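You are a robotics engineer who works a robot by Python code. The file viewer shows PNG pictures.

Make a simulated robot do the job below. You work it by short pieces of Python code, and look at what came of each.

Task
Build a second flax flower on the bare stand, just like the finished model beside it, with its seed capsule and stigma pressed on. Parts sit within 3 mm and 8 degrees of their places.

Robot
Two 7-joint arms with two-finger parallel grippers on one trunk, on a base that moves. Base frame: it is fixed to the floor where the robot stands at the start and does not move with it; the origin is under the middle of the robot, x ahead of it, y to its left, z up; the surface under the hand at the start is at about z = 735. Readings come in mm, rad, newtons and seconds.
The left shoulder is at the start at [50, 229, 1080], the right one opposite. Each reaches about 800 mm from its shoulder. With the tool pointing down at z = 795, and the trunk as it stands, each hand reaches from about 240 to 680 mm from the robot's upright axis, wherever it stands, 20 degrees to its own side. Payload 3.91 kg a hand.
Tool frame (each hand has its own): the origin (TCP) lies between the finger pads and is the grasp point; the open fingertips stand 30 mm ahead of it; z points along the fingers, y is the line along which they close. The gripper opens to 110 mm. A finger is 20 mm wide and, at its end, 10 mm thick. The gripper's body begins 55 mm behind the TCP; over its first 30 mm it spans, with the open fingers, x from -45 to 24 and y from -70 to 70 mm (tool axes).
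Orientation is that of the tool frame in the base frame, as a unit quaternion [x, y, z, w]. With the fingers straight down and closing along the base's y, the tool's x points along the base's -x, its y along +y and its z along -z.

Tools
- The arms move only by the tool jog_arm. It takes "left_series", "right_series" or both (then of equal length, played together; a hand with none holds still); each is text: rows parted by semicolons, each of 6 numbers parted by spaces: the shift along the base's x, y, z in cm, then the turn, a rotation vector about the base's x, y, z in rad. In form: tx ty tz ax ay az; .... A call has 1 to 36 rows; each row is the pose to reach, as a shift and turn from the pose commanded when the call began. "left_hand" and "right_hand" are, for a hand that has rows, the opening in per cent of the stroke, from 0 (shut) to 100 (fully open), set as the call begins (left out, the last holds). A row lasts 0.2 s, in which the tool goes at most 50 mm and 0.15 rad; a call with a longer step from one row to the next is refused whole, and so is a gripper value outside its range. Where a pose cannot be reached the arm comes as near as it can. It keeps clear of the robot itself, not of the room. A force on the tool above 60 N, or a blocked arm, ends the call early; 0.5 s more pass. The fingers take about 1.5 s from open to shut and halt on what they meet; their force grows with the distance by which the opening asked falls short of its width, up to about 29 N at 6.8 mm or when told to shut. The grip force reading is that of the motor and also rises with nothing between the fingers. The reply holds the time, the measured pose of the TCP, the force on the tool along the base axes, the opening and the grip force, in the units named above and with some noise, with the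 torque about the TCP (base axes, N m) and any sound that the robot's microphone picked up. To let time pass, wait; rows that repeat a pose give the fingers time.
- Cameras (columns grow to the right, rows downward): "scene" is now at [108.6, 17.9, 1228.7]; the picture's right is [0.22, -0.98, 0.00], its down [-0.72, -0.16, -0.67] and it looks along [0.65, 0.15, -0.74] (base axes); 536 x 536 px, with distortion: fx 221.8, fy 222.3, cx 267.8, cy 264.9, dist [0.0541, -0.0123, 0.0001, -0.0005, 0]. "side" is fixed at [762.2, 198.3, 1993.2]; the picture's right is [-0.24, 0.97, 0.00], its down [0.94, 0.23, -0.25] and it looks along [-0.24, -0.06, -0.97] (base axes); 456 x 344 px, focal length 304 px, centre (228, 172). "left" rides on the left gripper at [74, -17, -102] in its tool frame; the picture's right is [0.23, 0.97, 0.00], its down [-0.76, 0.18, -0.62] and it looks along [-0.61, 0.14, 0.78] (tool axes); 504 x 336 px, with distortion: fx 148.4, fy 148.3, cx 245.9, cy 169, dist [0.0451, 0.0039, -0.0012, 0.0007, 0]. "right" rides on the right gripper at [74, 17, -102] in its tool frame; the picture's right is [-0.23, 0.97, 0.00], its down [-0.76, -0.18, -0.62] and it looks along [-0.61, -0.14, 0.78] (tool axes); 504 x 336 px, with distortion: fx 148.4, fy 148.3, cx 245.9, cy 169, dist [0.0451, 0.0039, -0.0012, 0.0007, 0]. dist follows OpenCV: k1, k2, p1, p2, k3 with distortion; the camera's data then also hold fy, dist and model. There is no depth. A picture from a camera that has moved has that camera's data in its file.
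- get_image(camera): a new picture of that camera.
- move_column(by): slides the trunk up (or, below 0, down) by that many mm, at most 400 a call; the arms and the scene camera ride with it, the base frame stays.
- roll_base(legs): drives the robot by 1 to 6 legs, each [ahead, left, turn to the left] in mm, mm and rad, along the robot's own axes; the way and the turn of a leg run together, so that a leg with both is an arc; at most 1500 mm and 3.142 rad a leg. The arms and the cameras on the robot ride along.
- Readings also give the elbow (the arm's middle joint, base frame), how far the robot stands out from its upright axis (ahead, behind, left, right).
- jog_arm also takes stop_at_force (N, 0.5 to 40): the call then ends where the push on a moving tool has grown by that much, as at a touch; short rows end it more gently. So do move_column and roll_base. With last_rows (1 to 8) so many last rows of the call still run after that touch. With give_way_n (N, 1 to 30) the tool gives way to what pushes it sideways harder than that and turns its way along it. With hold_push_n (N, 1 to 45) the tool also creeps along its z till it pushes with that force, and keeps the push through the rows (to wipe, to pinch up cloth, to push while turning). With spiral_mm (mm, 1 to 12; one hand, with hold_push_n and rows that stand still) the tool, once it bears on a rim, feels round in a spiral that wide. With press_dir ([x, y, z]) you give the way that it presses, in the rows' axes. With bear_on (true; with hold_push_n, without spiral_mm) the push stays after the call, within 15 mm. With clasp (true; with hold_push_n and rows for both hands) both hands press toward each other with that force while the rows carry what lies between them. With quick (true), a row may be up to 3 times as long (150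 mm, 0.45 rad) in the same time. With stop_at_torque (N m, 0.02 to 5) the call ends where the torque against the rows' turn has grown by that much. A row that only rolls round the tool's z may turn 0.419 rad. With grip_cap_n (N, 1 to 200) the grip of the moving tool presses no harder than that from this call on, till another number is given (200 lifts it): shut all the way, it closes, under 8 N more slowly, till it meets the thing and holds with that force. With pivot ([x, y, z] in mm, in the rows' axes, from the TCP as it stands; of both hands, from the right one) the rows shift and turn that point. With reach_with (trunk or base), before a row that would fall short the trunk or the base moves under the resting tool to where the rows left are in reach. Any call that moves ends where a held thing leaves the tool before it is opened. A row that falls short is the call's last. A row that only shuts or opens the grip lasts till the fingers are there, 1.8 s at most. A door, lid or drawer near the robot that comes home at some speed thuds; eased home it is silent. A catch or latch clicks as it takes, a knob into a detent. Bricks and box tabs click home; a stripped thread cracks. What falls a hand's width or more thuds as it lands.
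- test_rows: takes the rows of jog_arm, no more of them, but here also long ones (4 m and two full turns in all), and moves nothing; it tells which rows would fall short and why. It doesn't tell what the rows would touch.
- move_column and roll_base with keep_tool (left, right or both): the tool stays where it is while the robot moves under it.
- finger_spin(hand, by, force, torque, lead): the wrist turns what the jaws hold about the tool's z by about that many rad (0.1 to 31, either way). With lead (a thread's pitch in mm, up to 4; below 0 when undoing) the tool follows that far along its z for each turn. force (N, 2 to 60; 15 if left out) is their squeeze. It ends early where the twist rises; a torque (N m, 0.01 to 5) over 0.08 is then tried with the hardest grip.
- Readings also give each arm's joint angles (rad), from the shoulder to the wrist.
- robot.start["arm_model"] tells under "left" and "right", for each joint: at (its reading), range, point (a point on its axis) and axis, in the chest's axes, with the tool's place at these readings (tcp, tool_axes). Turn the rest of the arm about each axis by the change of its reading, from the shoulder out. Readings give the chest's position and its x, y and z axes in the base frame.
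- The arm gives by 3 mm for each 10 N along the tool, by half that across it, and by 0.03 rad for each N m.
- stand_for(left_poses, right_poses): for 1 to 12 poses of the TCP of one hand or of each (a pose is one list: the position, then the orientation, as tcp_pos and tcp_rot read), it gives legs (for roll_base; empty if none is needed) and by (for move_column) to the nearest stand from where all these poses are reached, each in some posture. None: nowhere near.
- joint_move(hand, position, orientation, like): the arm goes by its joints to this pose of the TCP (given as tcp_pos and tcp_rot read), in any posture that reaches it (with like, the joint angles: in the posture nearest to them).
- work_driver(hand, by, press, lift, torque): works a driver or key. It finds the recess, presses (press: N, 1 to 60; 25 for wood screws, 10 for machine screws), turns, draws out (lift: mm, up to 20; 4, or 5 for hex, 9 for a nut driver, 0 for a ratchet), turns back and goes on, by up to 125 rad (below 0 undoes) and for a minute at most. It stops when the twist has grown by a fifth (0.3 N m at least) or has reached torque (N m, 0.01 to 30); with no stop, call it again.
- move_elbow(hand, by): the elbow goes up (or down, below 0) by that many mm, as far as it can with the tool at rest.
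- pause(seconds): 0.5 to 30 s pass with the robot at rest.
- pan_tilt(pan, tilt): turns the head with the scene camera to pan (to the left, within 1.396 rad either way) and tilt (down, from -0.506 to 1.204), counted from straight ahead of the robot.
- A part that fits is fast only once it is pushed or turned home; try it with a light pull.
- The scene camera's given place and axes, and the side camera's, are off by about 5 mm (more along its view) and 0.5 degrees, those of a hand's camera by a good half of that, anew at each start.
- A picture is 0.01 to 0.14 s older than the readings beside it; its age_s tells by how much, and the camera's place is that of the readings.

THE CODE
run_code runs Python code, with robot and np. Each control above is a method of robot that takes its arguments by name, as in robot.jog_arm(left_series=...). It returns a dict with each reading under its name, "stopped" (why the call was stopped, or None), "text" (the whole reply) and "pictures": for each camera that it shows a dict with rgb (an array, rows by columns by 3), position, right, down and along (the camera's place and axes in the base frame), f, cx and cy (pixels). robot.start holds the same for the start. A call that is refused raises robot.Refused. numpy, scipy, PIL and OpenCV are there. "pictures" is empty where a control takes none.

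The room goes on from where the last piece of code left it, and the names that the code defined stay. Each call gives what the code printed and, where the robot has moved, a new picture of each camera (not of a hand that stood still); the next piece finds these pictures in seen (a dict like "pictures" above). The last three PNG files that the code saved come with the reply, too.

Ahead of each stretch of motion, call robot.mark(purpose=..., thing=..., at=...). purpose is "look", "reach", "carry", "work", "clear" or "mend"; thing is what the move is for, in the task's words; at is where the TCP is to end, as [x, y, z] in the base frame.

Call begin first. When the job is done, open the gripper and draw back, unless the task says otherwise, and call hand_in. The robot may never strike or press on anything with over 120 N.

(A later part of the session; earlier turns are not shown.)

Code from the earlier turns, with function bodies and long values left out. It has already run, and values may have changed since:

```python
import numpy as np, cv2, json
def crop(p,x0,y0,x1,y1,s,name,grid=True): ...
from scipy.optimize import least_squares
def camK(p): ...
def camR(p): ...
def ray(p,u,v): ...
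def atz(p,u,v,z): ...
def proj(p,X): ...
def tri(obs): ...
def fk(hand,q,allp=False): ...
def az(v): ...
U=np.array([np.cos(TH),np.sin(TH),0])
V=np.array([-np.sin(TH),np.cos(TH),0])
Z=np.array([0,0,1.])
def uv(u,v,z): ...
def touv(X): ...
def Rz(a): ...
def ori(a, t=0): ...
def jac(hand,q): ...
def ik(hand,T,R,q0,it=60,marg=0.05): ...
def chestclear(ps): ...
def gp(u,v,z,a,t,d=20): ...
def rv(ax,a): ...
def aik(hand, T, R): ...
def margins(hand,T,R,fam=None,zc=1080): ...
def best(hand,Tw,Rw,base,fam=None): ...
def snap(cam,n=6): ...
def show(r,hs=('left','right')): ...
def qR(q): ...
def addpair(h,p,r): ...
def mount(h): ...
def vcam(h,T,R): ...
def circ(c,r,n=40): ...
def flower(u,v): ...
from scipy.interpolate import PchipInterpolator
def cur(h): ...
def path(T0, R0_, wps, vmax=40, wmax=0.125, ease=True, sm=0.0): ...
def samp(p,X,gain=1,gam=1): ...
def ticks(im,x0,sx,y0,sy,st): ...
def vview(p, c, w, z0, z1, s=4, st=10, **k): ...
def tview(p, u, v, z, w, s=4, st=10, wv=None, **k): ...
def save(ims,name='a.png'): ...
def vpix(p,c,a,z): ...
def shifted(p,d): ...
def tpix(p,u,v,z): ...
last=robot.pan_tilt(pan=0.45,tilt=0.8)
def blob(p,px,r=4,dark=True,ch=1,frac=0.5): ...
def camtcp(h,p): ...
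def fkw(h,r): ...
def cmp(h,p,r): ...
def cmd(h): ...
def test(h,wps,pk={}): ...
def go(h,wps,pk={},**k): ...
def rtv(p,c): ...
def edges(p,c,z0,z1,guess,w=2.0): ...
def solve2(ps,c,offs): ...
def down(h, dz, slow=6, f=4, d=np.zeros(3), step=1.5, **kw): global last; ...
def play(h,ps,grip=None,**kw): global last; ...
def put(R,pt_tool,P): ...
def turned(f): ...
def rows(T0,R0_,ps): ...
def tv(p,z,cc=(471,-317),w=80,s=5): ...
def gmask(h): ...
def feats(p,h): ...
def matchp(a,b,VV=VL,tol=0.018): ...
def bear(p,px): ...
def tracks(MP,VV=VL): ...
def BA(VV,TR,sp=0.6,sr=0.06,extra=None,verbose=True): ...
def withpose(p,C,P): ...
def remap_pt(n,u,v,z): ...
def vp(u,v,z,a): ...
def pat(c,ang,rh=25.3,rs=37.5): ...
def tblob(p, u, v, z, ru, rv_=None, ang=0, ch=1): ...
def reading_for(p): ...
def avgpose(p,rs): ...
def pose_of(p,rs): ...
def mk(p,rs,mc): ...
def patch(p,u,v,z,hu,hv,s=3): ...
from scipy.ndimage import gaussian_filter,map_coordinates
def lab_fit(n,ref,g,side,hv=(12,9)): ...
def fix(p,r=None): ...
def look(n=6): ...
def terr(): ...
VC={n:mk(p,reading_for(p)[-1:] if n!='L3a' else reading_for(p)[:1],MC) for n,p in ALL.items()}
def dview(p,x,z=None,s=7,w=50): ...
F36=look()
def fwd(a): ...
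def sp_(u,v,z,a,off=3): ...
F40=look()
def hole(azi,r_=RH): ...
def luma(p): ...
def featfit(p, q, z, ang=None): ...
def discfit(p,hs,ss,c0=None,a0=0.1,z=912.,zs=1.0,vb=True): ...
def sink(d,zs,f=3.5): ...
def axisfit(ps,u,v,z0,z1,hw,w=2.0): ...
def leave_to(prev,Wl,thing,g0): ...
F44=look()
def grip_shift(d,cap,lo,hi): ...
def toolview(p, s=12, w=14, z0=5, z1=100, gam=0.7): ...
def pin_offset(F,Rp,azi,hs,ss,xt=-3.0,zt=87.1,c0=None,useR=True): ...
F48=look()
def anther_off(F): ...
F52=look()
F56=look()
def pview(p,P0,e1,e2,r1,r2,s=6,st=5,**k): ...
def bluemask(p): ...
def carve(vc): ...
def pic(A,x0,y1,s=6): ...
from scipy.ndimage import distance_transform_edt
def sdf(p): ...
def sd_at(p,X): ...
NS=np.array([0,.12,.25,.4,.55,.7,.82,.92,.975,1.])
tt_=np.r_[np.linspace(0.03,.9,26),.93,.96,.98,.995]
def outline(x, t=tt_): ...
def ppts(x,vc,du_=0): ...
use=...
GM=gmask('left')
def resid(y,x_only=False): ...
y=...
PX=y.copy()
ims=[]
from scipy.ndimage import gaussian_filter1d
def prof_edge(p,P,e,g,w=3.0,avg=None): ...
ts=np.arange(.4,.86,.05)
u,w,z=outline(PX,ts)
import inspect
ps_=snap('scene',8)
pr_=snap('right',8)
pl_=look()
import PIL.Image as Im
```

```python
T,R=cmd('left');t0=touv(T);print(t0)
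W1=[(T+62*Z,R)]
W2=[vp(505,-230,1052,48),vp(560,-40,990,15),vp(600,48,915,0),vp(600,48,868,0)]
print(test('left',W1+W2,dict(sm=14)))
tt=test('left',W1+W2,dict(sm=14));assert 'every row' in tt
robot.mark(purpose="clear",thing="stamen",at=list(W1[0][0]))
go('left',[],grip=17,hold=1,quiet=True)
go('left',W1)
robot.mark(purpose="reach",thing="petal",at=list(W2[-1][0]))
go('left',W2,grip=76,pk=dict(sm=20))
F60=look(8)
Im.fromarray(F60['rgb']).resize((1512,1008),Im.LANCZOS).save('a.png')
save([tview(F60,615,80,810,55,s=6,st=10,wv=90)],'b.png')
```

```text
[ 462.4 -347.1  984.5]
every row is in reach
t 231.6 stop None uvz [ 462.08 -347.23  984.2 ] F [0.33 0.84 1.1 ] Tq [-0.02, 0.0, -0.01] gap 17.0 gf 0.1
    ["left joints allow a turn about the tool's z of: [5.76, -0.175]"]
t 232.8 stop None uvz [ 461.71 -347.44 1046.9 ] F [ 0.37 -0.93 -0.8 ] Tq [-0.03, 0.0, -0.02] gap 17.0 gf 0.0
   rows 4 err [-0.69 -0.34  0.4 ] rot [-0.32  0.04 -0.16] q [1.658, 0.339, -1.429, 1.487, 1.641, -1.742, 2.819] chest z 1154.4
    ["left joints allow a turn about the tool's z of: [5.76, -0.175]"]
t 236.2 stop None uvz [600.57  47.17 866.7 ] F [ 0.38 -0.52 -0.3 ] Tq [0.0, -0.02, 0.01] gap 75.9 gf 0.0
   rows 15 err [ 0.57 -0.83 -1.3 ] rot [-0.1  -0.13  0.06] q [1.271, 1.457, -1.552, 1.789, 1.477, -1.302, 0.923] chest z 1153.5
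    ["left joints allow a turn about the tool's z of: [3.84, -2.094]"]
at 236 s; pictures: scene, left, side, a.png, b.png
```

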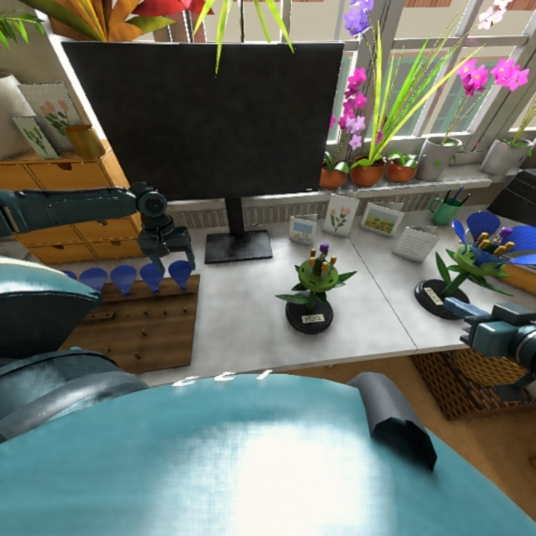

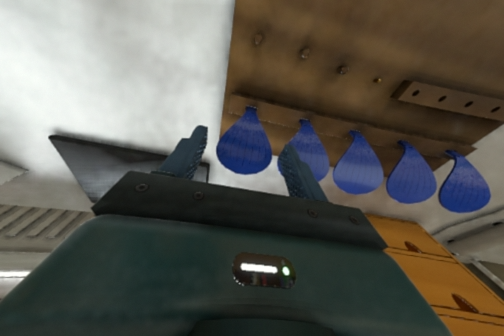

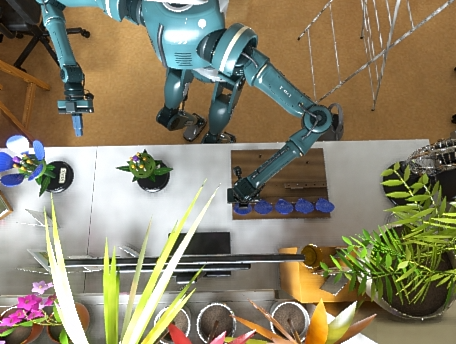

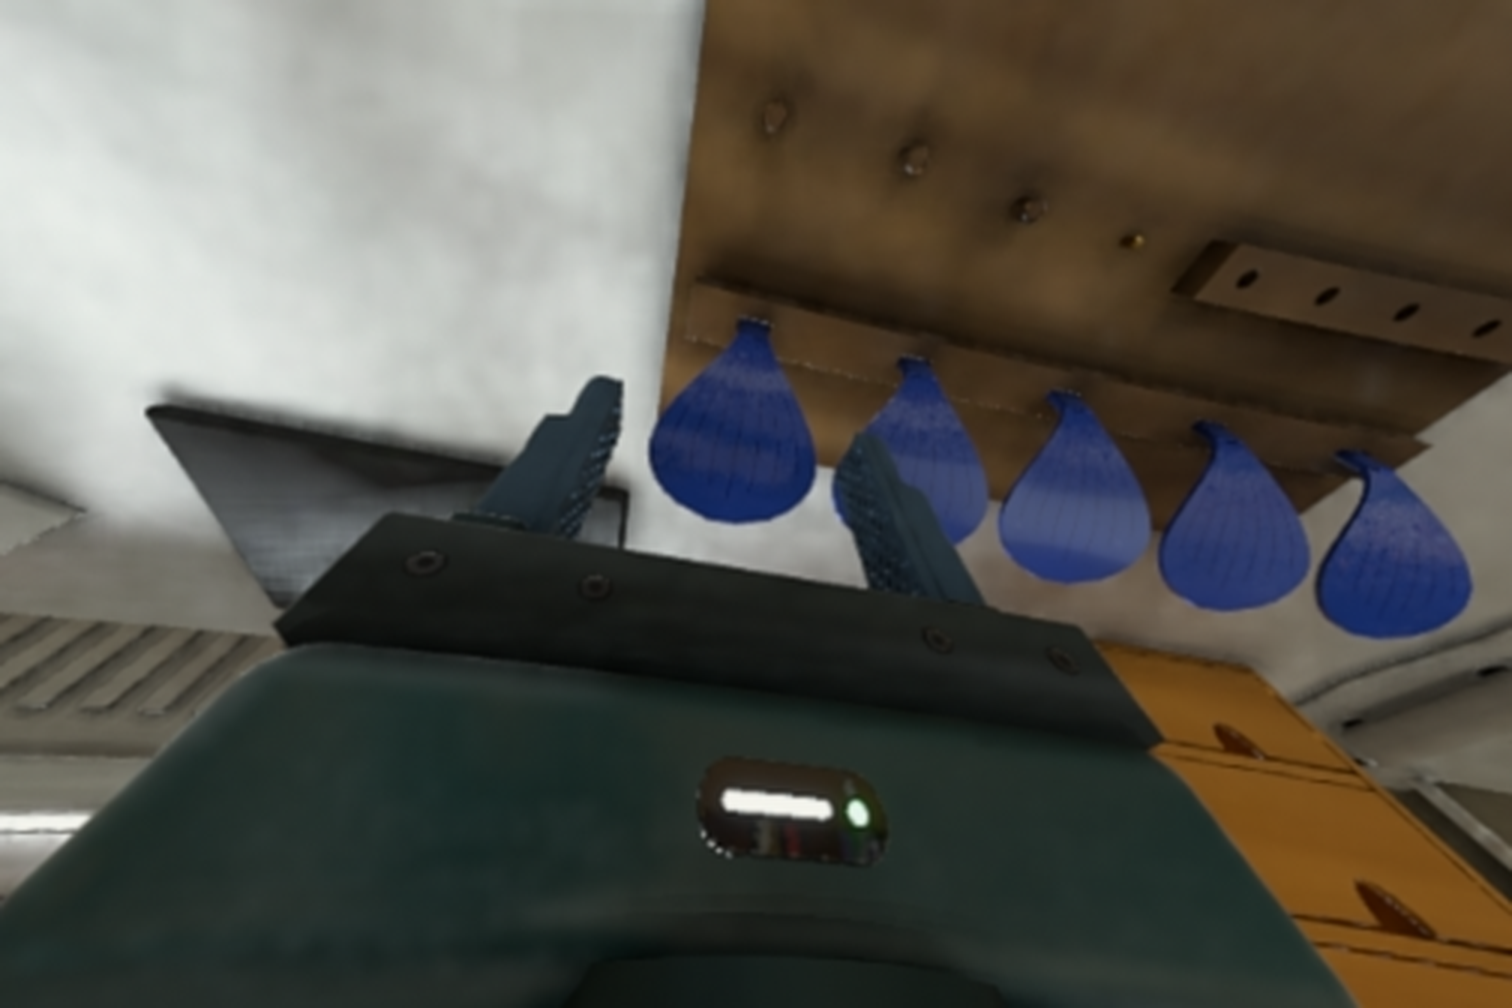

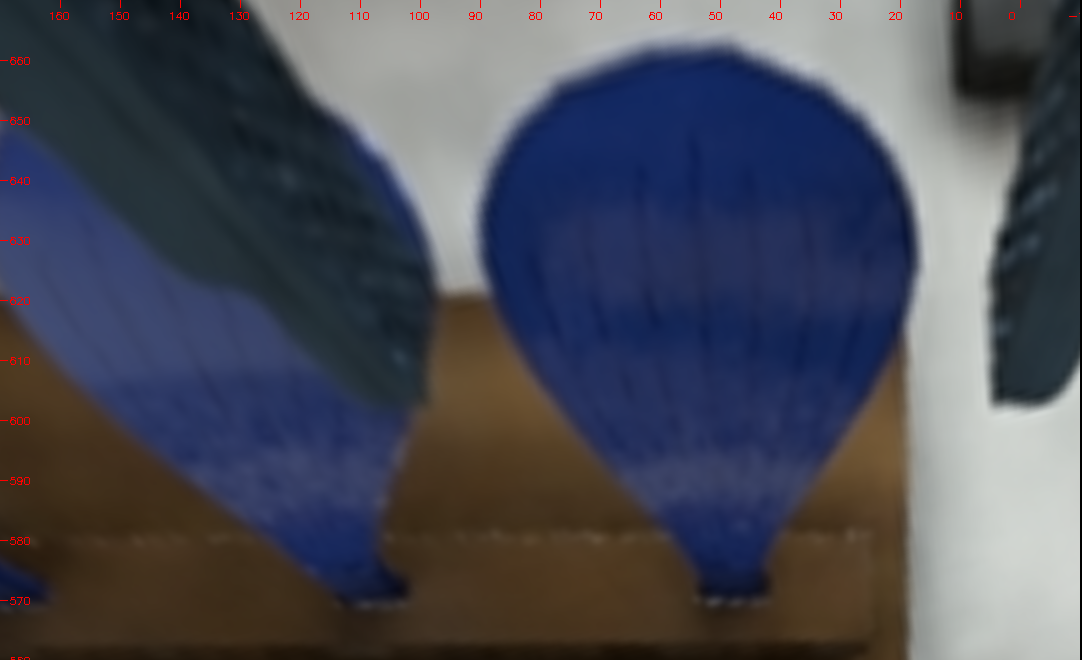

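```python
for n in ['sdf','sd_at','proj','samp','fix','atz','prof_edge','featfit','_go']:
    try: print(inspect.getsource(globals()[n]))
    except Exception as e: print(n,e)
def overlay(p,pts,x0,y0,x1,y1,s=8,gam=.7,col=(255,255,0)):
    im=(255*(p['f32'][y0:y1,x0:x1]/255)**gam).astype(np.uint8);im=np.ascontiguousarray(cv2.resize(im,None,fx=s,fy=s,interpolation=cv2.INTER_CUBIC))
    for q in pts: cv2.circle(im,(int((q[0]-x0+.5)*s),int((q[1]-y0+.5)*s)),1,col,-1)
    return im
P=np.vstack([ppts(PX,v) for v in PX[15:20]])
q=np.array([proj(F60,X) for X in P])
save(overlay(F60,q,180,90,400,210,6),'a.png')
```

```text
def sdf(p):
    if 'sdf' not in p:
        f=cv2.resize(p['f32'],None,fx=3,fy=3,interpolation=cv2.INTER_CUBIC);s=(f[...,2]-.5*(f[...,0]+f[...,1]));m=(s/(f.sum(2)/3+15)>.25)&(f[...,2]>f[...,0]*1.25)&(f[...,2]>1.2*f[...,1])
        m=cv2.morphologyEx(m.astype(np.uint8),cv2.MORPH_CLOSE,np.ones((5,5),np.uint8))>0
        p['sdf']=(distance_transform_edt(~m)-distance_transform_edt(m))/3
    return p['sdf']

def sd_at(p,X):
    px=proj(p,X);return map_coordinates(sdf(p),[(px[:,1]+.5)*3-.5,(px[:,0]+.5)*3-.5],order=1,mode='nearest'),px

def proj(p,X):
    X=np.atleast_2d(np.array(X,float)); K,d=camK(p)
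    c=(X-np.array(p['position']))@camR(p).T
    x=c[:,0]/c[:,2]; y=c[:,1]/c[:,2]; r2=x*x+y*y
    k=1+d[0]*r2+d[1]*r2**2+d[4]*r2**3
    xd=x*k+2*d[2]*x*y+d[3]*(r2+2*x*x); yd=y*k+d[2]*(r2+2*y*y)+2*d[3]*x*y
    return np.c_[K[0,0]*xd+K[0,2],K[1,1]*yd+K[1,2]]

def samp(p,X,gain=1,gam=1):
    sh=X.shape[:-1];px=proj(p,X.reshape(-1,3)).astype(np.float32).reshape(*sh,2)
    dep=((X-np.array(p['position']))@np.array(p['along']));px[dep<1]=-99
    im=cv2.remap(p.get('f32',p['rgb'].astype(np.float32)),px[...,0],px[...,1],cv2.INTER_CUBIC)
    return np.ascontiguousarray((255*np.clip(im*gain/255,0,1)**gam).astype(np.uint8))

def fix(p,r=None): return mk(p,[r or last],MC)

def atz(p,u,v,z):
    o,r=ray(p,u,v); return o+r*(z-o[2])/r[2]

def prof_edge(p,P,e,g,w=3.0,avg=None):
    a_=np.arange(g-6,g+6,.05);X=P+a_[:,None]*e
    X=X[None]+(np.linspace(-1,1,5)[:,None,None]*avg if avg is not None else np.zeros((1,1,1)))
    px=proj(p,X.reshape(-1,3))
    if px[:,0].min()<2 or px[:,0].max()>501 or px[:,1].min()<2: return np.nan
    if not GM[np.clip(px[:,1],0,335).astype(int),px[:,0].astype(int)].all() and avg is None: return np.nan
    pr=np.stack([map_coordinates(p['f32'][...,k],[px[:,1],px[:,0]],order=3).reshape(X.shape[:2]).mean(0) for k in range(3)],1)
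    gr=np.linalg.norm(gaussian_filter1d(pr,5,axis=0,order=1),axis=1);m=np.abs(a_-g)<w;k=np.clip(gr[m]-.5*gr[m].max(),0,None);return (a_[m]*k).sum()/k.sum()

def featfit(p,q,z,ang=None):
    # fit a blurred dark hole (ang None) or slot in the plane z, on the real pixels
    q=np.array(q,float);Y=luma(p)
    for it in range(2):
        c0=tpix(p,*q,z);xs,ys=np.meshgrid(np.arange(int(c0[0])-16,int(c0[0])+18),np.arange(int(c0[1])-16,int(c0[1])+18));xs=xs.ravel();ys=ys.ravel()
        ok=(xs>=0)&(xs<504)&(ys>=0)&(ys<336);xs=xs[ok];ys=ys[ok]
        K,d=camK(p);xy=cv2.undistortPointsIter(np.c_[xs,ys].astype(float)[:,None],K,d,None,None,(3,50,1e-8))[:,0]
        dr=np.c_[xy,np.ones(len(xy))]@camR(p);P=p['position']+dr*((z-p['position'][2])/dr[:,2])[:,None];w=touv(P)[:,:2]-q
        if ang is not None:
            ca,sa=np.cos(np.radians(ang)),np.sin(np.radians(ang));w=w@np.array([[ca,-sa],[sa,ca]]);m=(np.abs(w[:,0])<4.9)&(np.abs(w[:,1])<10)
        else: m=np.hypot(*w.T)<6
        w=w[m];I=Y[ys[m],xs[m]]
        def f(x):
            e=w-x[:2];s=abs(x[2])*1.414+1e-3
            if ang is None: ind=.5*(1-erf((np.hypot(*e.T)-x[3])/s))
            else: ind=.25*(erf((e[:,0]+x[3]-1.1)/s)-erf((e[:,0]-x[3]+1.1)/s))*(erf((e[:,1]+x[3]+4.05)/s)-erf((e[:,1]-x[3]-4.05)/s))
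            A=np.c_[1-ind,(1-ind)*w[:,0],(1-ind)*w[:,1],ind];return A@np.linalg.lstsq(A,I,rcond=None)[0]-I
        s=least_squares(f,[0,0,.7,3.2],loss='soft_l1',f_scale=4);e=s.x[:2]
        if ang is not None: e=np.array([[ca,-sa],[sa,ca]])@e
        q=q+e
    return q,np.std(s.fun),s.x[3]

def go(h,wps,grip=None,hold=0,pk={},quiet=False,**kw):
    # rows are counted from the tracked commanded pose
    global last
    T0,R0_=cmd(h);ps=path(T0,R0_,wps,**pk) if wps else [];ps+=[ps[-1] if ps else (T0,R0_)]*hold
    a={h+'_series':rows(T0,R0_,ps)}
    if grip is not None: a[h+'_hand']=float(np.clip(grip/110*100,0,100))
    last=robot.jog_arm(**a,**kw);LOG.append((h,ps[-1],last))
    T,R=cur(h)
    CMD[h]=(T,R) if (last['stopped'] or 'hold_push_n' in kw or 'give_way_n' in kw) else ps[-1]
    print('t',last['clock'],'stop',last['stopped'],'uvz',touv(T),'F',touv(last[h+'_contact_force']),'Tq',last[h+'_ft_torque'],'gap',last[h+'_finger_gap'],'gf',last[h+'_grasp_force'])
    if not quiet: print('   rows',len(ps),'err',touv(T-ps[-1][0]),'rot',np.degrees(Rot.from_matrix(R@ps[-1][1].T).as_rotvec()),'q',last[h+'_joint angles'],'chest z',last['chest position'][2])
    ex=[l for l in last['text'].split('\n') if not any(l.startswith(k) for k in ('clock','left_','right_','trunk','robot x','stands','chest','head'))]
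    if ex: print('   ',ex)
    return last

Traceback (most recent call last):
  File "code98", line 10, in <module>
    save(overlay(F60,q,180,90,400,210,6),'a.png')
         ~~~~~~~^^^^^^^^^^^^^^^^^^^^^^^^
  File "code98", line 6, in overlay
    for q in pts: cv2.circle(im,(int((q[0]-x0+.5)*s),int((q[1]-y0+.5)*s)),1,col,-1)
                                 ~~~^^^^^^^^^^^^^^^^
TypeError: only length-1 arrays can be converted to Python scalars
at 236 s; pictures: none, as the robot has not moved
```

```python
q=proj(F60,P)
save(overlay(F60,q,180,90,400,210,6),'a.png')
crop(F60,160,115,230,185,12,'b.png')
```

```text
at 236 s; pictures: a.png, b.png
```

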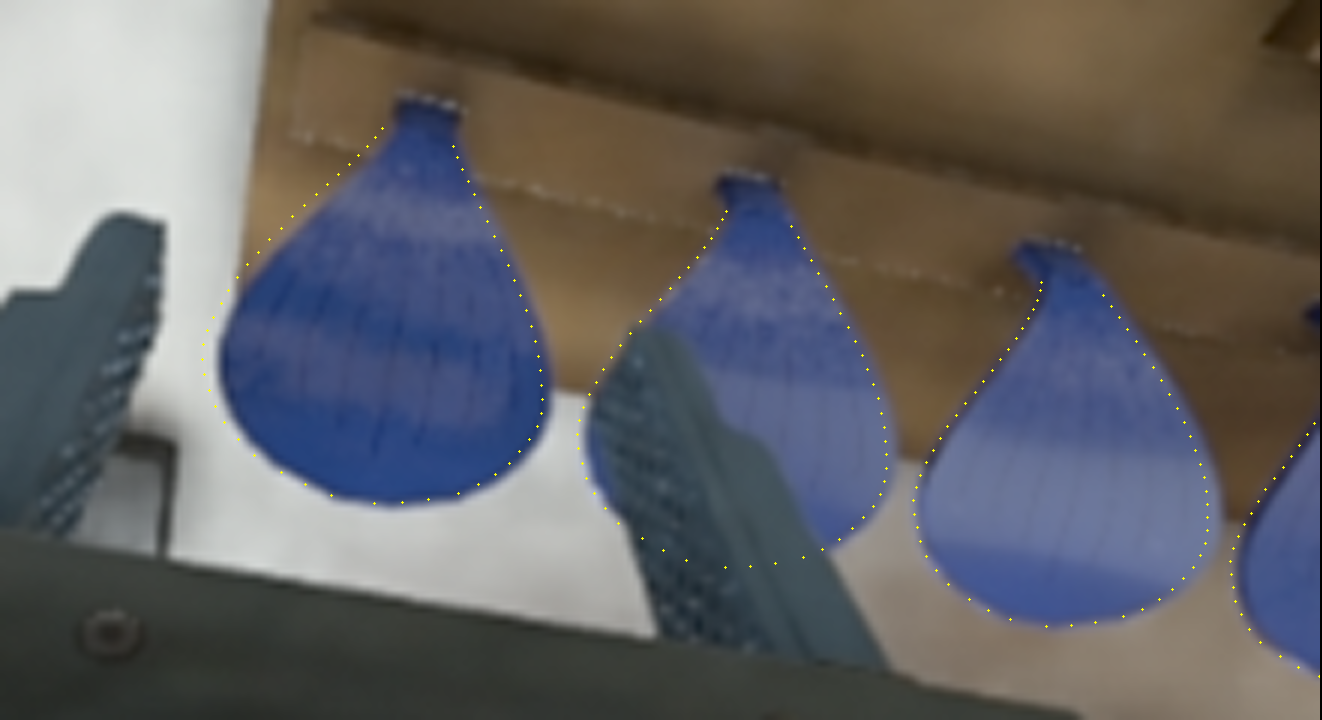

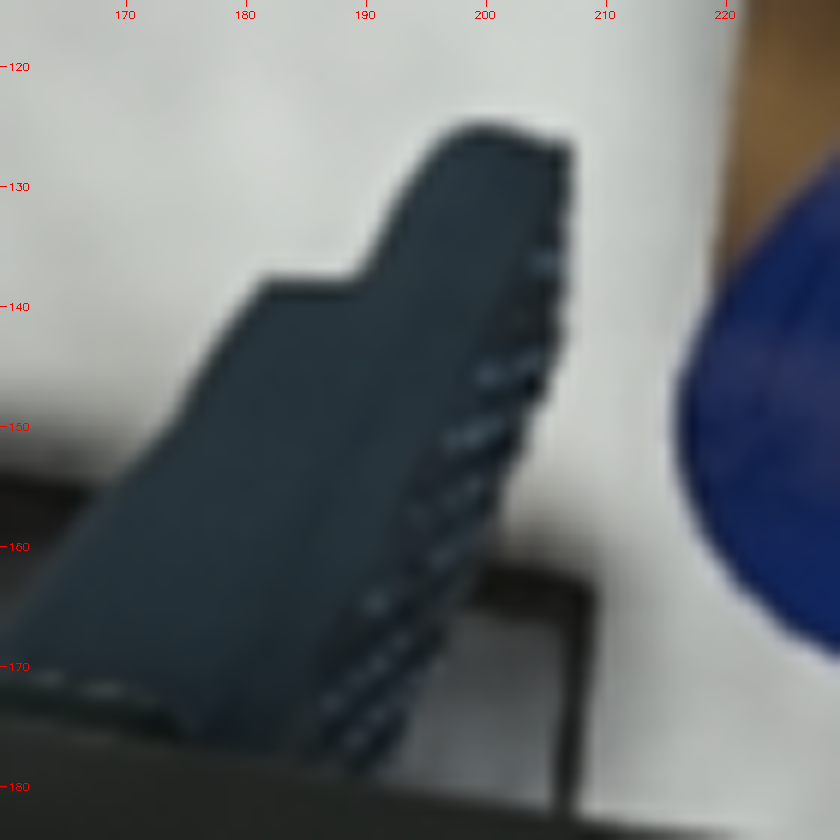

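```python
from scipy.ndimage import gaussian_filter1d, map_coordinates
from scipy.optimize import least_squares
print(NS,tt_.shape)
def blue(f): return (f[...,2]-.5*(f[...,0]+f[...,1]))
def edge_pts(p,px,nrm,w=3.0):
    # px: n x 2 guess, nrm outward; returns offset along the normal and quality
    a=np.arange(-w-3,w+3.01,.1);X=px[:,None]+a[None,:,None]*nrm[:,None]
    pr=np.stack([map_coordinates(p['f32'][...,k],[X[...,1],X[...,0]],order=3,mode='nearest') for k in range(3)],-1)
    g=gaussian_filter1d(pr,4,axis=1,order=1)*10;gm=np.linalg.norm(g,axis=2);gb=-blue(g)
    m=np.abs(a)<=w;off=[];ok=[]
    for i in range(len(px)):
        y=gm[i]*m;j=y.argmax();k=np.clip(y-.6*y[j],0,None)*(np.abs(a-a[j])<1.5);o=(a*k).sum()/k.sum()
        ins=pr[i,max(j-20,0)];out=pr[i,min(j+20,len(a)-1)]
        off.append(o);ok.append(blue(ins)>22 and blue(out)<6 and abs(a[j])<w-.3)
    return np.array(off),np.array(ok)
TT=np.r_[np.linspace(.04,.9,30),np.linspace(.92,.99,6)]
def ring(x):
    u,w,z=outline(x,TT);A=np.c_[u,w,z];B=np.c_[u,-w,z][::-1];return np.vstack([A,B])
def tob(Q): return Q[:,0,None]*U+Q[:,1,None]*V+Q[:,2,None]*Z
def normals(px):
    t=np.gradient(px,axis=0);t/=np.linalg.norm(t,axis=1)[:,None];n=np.c_[t[:,1],-t[:,0]]
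    return n*np.sign(((px-px.mean(0))*n).sum())
def measure(p,X,w=3.):
    px=proj(p,X);n=normals(px);o,ok=edge_pts(p,px,n,w);ok&=(px[:,0]>4)&(px[:,0]<499)&(px[:,1]>4)&(px[:,1]<331);return px+o[:,None]*n,n,ok
x=PX.copy();x[15:20]+=1.5
for it in range(3):
    M=[measure(F60,tob(ring(x)+[0,x[15+k],0])) for k in range(5)]
    def f(y):
        r=[((proj(F60,tob(ring(y)+[0,y[15+k],0]))-M[k][0])*M[k][1]).sum(1)[M[k][2]]/.25 for k in range(5)]
        return np.r_[np.concatenate(r),(y[:2]-PX[:2])/1.,(y[2:15]-PX[2:15])/2]
    s=least_squares(f,x,loss='soft_l1');x=s.x
print(x,np.std(s.fun)*.25,[m[2].sum() for m in M]);PX2=x
u_,w_,z_=outline(x,np.linspace(0,1,21));print(np.c_[u_,z_,w_])
save(overlay(F60,proj(F60,np.vstack([tob(ring(x)+[0,x[15+k],0]) for k in range(5)])),180,90,400,210,6),'a.png')
```

```text
[0.   0.12 0.25 0.4  0.55 0.7  0.82 0.92 0.97 1.  ] (30,)
[587.21 769.27  86.16  22.15  51.51  69.95   7.42  11.94  18.95  27.24  34.14  37.1   32.77  23.41  10.68  52.95 133.42 214.44 295.33 375.32] 0.5791361507449057 [np.int64(70), np.int64(49), np.int64(70), np.int64(67), np.int64(71)]
[[587.21 769.27   7.42]
 [588.91 773.23   9.09]
 [590.82 777.09  11.07]
 [592.92 780.85  13.38]
 [595.21 784.5   16.13]
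 [597.69 788.02  18.95]
 [600.34 791.42  21.75]
 [603.16 794.67  24.58]
 [606.15 797.78  27.24]
 [609.29 800.72  29.83]
 [612.57 803.51  32.29]
 [615.98 806.14  34.14]
 [619.47 808.67  35.52]
 [623.04 811.08  36.64]
 [626.68 813.38  37.1 ]
 [630.4  815.56  36.11]
 [634.18 817.62  33.82]
 [638.03 819.55  30.85]
 [641.94 821.36  25.99]
 [645.9  823.04  17.38]
 [649.92 824.6    2.5 ]]
at 236 s; pictures: a.png
```

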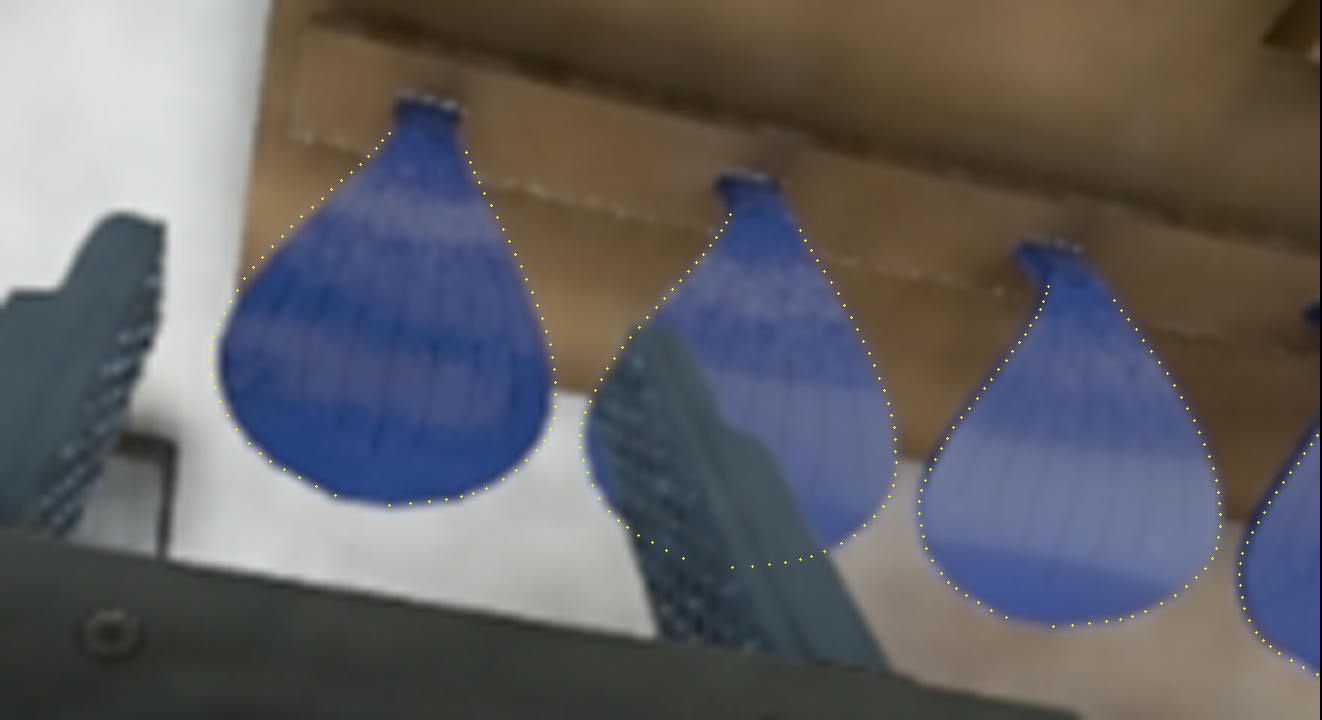

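```python
def ring2(x,th):
    Q=ring(x);ang=np.radians(np.interp(TT,[0,.5,1],x[3:6]));n=np.c_[-np.cos(ang),0*ang,np.sin(ang)];n=np.vstack([n,n[::-1]])
    return Q+n*th/2,Q-n*th/2
def resid(p,A,B,M): 
    return np.maximum(((proj(p,A)-M[0])*M[1]).sum(1),((proj(p,B)-M[0])*M[1]).sum(1))[M[2]]
x=np.r_[PX2,2.5,np.zeros(5)]
for it in range(3):
    M=[measure(F60,tob(ring(x)+[x[21+k],x[15+k],0])) for k in range(5)]
    def f(y):
        A,B=ring2(y,y[20])
        r=[resid(F60,tob(A+[y[21+k],y[15+k],0]),tob(B+[y[21+k],y[15+k],0]),M[k])/.2 for k in range(5)]
        return np.r_[np.concatenate(r),(y[:2]-PX[:2])/1.,(y[2:15]-PX[2:15])/2,y[21]/.05,y[22:]/2]
    s=least_squares(f,x,loss='soft_l1');x=s.x
print(x,np.std(s.fun)*.2);PX3=x
u_,w_,z_=outline(x,np.linspace(0,1,21));print(np.c_[u_,z_,w_])
A,B=ring2(x,x[20])
save(overlay(F60,proj(F60,np.vstack([tob(Q+[x[21+k],x[15+k],0]) for k in range(5) for Q in (A,B)])),180,90,500,220,5),'a.png')
```

```text
[587.32 769.04  86.46  21.74  49.81  72.04   6.36  10.26  17.08  25.39  32.58  35.75  31.81  22.72  10.71  52.81 132.45 213.19 293.56 372.21   2.5
   0.    -0.87  -0.48  -0.63  -1.53] 0.279695817095046
[[587.32 769.04   6.36]
 [589.   773.03   7.73]
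 [590.87 776.92   9.48]
 [592.93 780.72  11.61]
 [595.18 784.42  14.28]
 [597.6  788.    17.08]
 [600.19 791.45  19.86]
 [602.96 794.78  22.69]
 [605.88 797.97  25.39]
 [608.95 801.    28.07]
 [612.17 803.89  30.63]
 [615.51 806.63  32.58]
 [618.96 809.23  34.05]
 [622.51 811.71  35.25]
 [626.15 814.04  35.75]
 [629.88 816.22  34.86]
 [633.69 818.27  32.78]
 [637.58 820.16  29.97]
 [641.53 821.9   25.22]
 [645.56 823.48  17.07]
 [649.64 824.91   2.5 ]]
at 236 s; pictures: a.png
```

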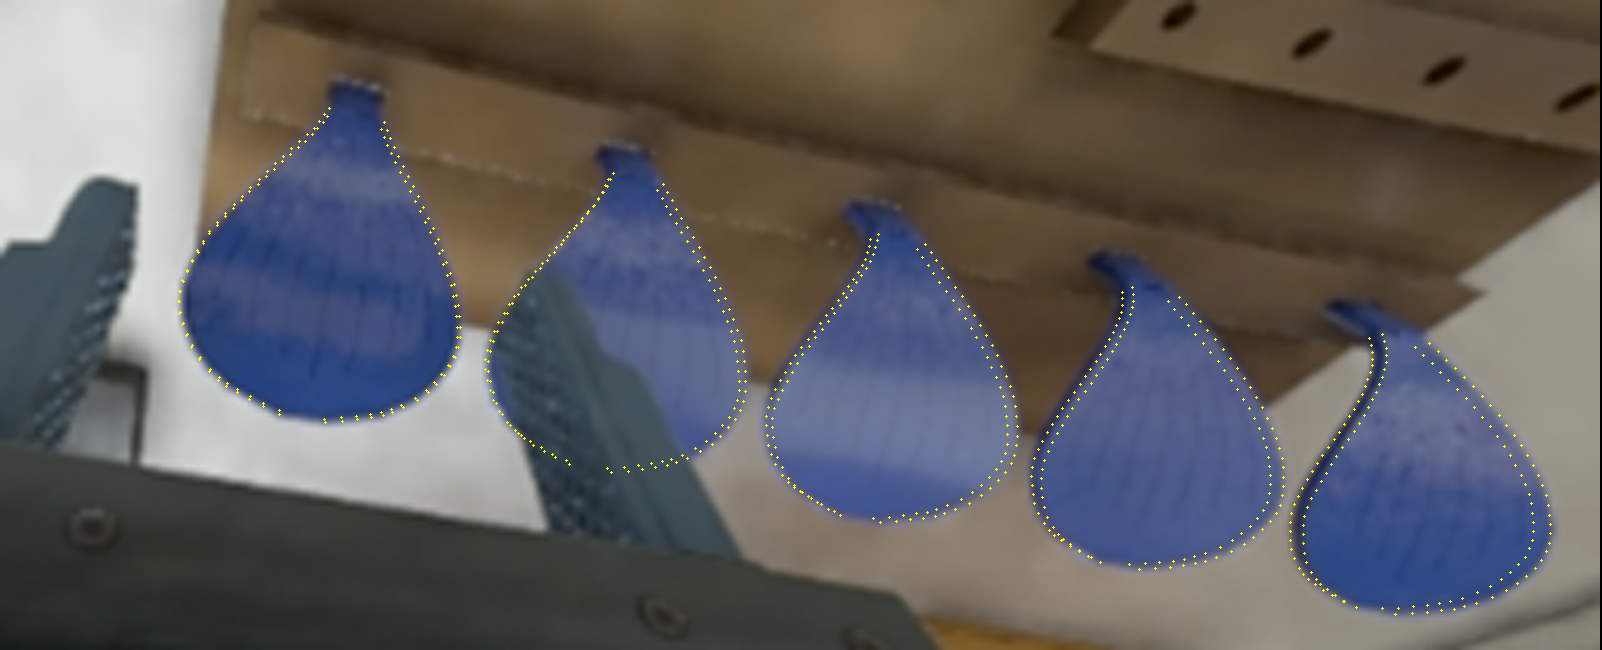

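```python
robot.mark(purpose="reach",thing="petal",at=list(uv(623,51.5,832)))
go('left',[vp(601,51.5,846,0),vp(604,51.5,832.5,0)],grip=72.9,pk=dict(sm=6,vmax=20))
F61=look(8)
def petfit(p,ks,x=None,vb=True):
    x=PX3 if x is None else x;A,B=ring2(x,x[20]);Q=ring(x);out=[]
    for k in ks:
        y=np.array([x[21+k],x[15+k],0.])
        for it in range(3):
            M=measure(p,tob(Q+y))
            s=least_squares(lambda y:np.r_[resid(p,tob(A+y),tob(B+y),M)/.2,y[2]/1.5],y,loss='soft_l1');y=s.x
        if vb: print('petal',k,y,'n',M[2].sum(),'med',np.median(np.abs(s.fun))*.2)
        out.append(y)
    return out
ys=petfit(F61,[0,1,2])
def fingerpts(p,g):
    P=[]
    for sg in (1,-1):
        for x_ in (-10,10):
            for y_ in (g/2,g/2+10):
                for z_ in np.arange(0,31,3): P.append([x_,sg*y_,z_])
    return p['T']+np.array(P)@p['R'].T
A,B=ring2(PX3,2.5)
save(overlay(F61,proj(F61,np.vstack([tob(ring(PX3)+y) for y in ys]+[fingerpts(F61,last['left_finger_gap'])])),170,80,370,210,7),'a.png')
save([tview(F61,615,70,813,45,s=7,st=10,wv=75,gam=.7)],'b.png')
```

```text
t 237.5 stop None uvz [601.65  51.95 833.2 ] F [ 0.26 -0.59 -0.1 ] Tq [-0.04, -0.03, 0.01] gap 73.2 gf 0.0
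   rows 4 err [-2.35  0.45  0.7 ] rot [-0.1  -0.13  0.06] q [1.215, 1.417, -1.602, 1.724, 1.454, -1.197, 0.908] chest z 1157.6
    ["left joints allow a turn about the tool's z of: [3.84, -2.094]"]
petal 0 [-0.43 52.91  0.09] n 70 med 0.13626750487041678
petal 1 [ -1.12 132.5    0.6 ] n 46 med 0.11349633909981427
petal 2 [ -0.66 213.85   0.01] n 67 med 0.16002235378846785
at 237 s; pictures: scene, left, side, a.png, b.png
```

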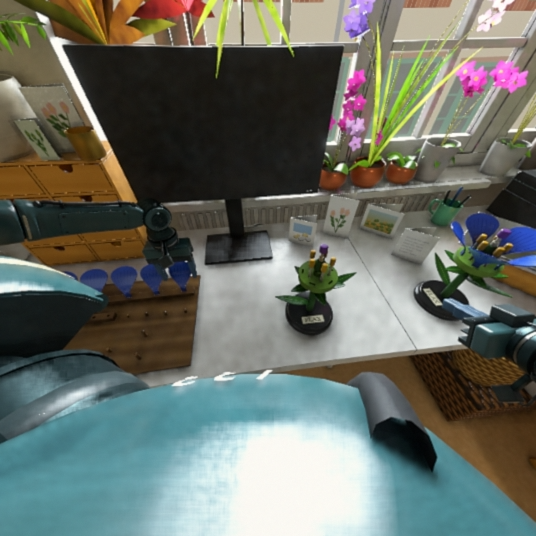

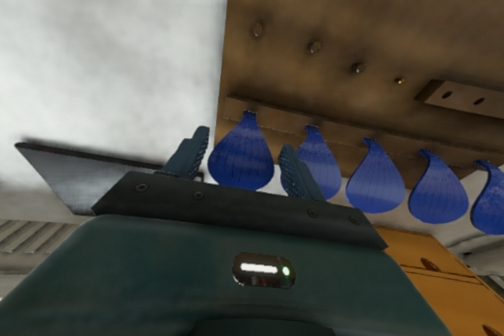

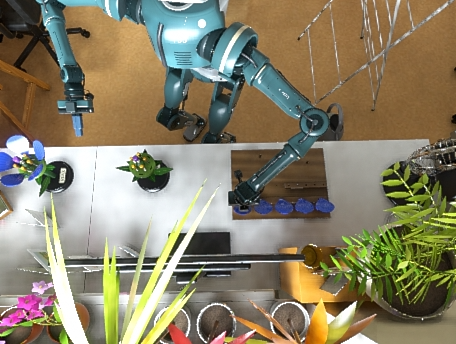

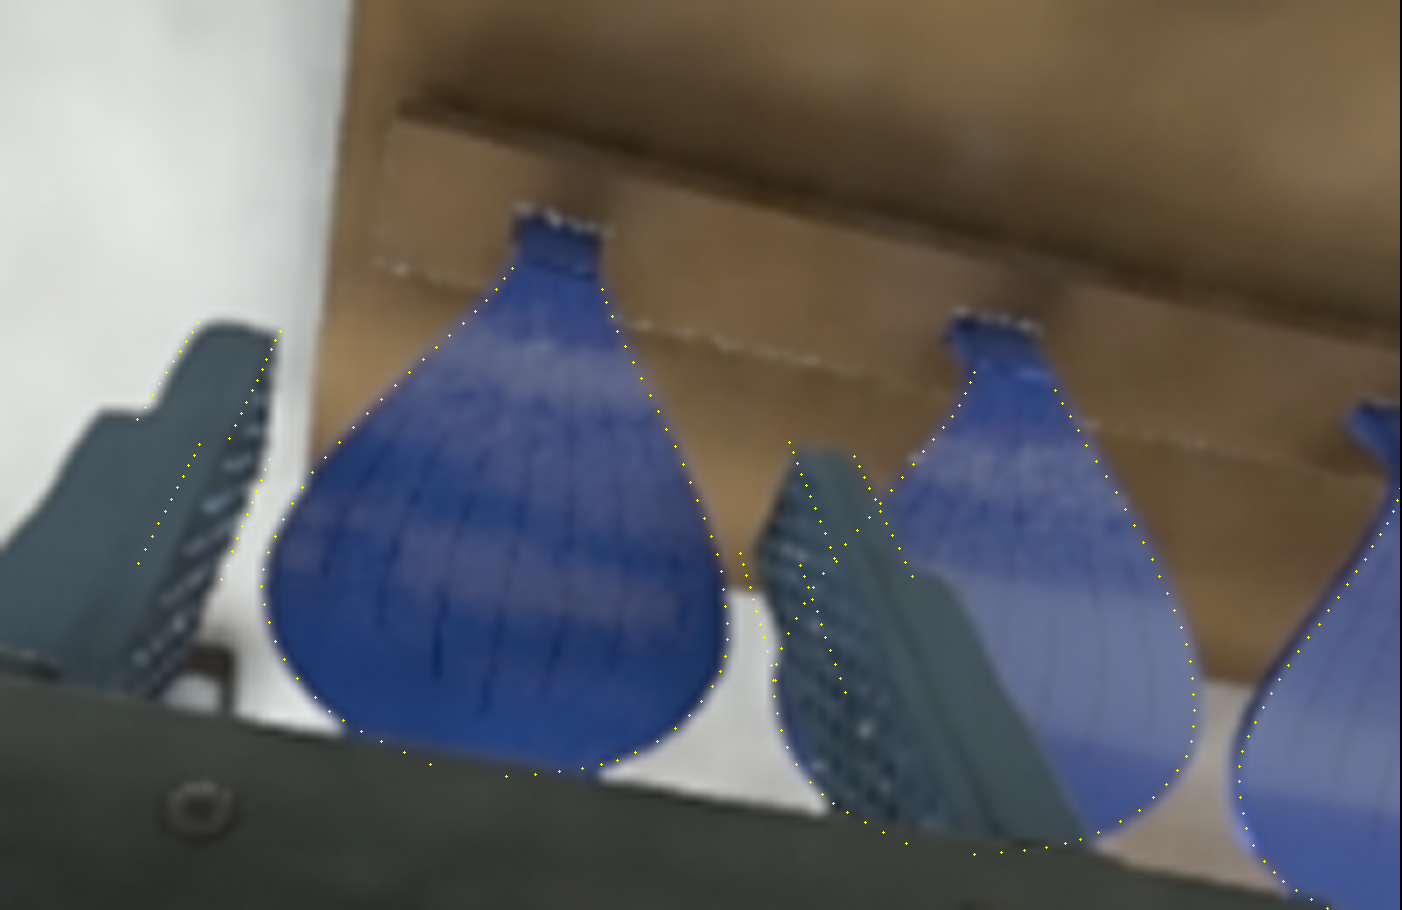

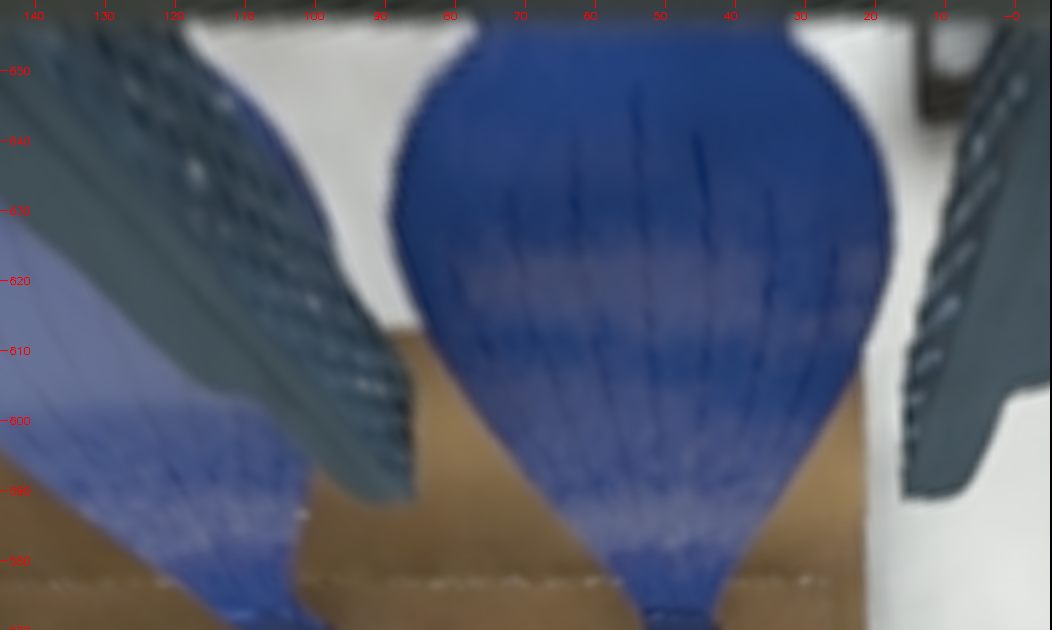

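```python
ps=[vp(u,v,832,0) for u,v in [(609,50.8),(614,50.5),(618,50.5),(621.5,50.5),(624.5,50.5)]]
play('left',ps,stop_at_force=4)
F62=look(8);ys=petfit(F62,[0,1,2])
save(overlay(F62,proj(F62,np.vstack([tob(ring(PX3)+y) for y in ys]+[fingerpts(F62,last['left_finger_gap'])])),170,60,370,200,7),'a.png')
```

```text
t 238.9 stop None uvz [624.21  50.77 833.6 ] F [ 0.79 -0.52  0.4 ] Tq [0.01, -0.04, 0.0] gap 73.2 gf 0.0
   rows 5 err [-0.29  0.27  1.6 ] rot [-0.1  -0.13  0.06] q [1.22, 1.372, -1.587, 1.632, 1.477, -1.211, 0.857]
petal 0 [-0.45 51.33  0.72] n 61 med 0.12684338081929605
petal 1 [ -0.47 133.94   0.37] n 53 med 0.1539843777425335
petal 2 [ -0.44 213.92  -0.05] n 68 med 0.14985429523218596
at 239 s; pictures: scene, left, side, a.png
```

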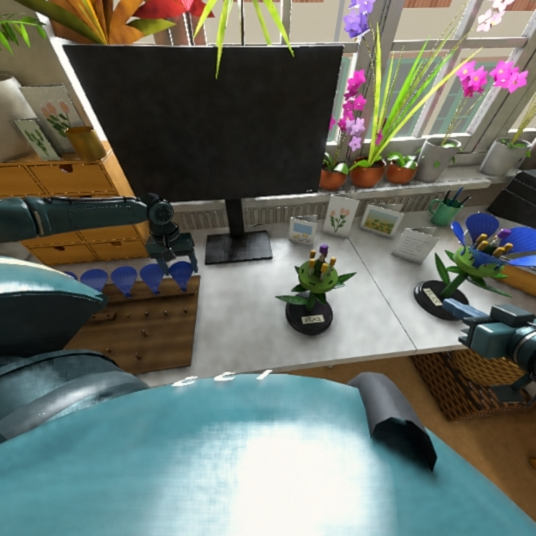

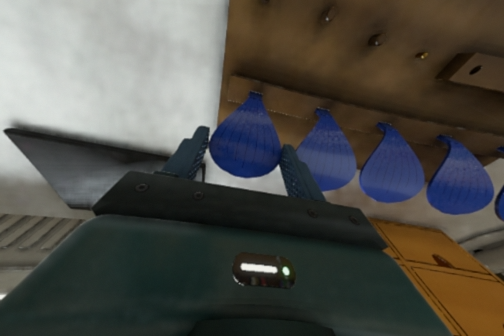

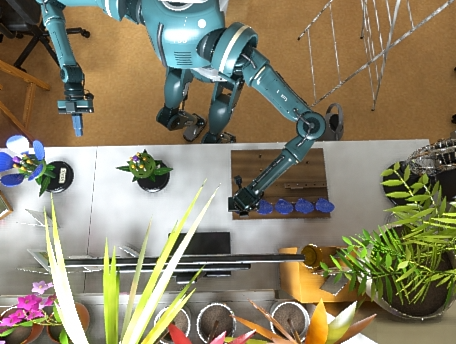

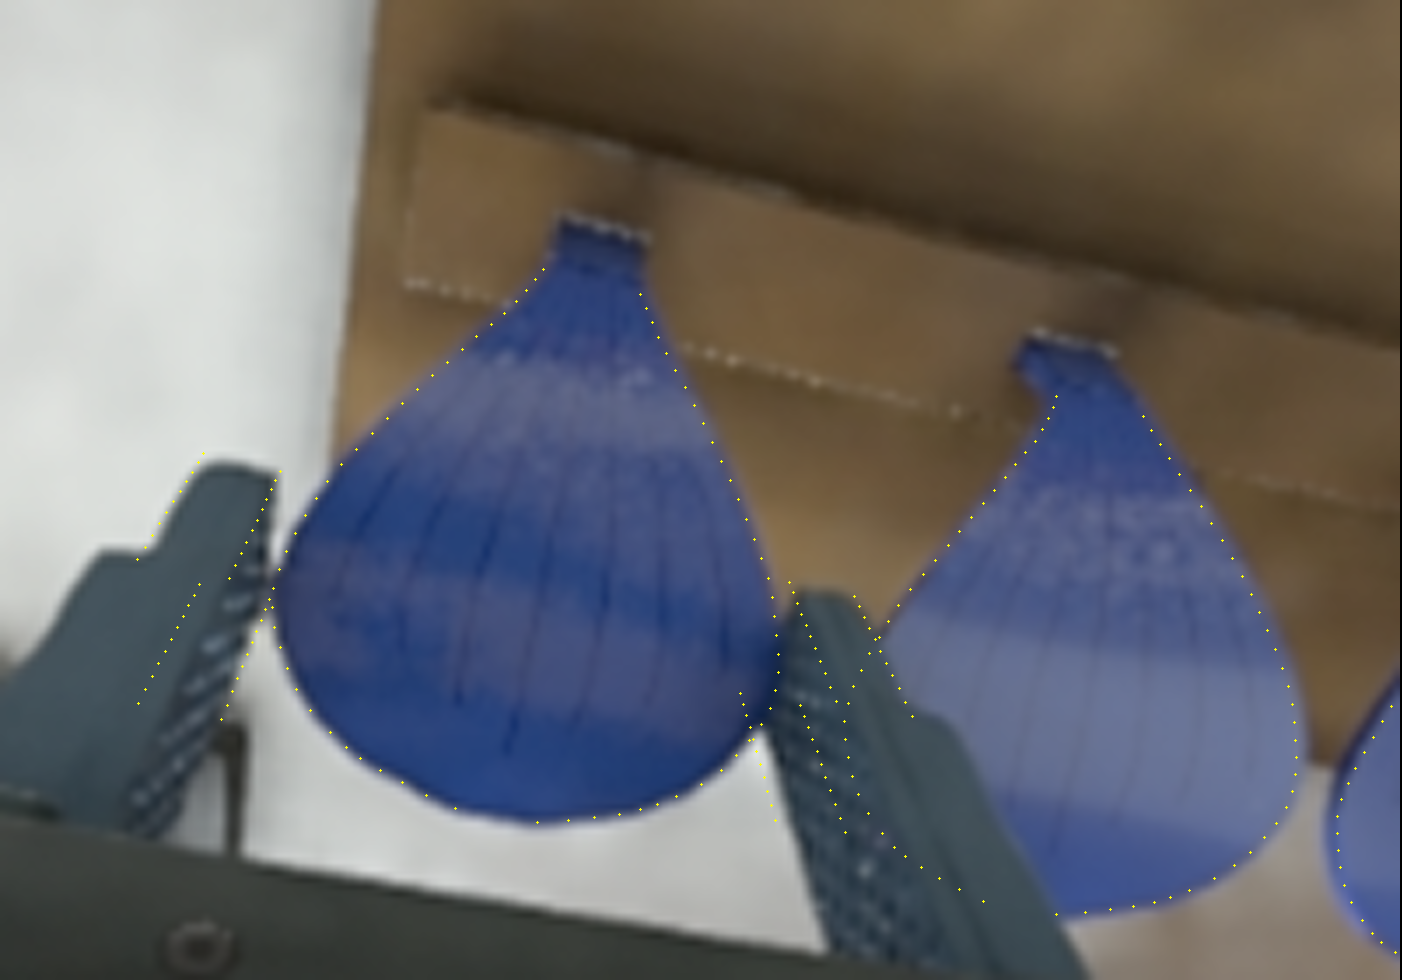

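```python
robot.mark(purpose="reach",thing="petal",at=list(uv(624.5,51.5,832)))
grip_shift(1.0*V,15,66,73)
F63=look(8);ys=petfit(F63,[0,1,2])
save(overlay(F63,proj(F63,np.vstack([tob(ring(PX3)+y) for y in ys]+[fingerpts(F63,last['left_finger_gap'])])),170,60,370,200,7),'a.png')
```

```text
t 240.0 stop None uvz [624.22  51.18 833.4 ] F [ 0.51 -1.17  3.1 ] Tq [-0.13, -0.08, 0.11] gap 71.4 gf 13.8
    ["left joints allow a turn about the tool's z of: [3.84, -2.094]"]
petal 0 [-0.19 51.45  0.74] n 58 med 0.16470948588520806
petal 1 [ -0.17 134.11   0.22] n 53 med 0.19279934654745842
petal 2 [  0.02 214.43  -0.48] n 70 med 0.1621917339837441
at 240 s; pictures: scene, side, a.png
```

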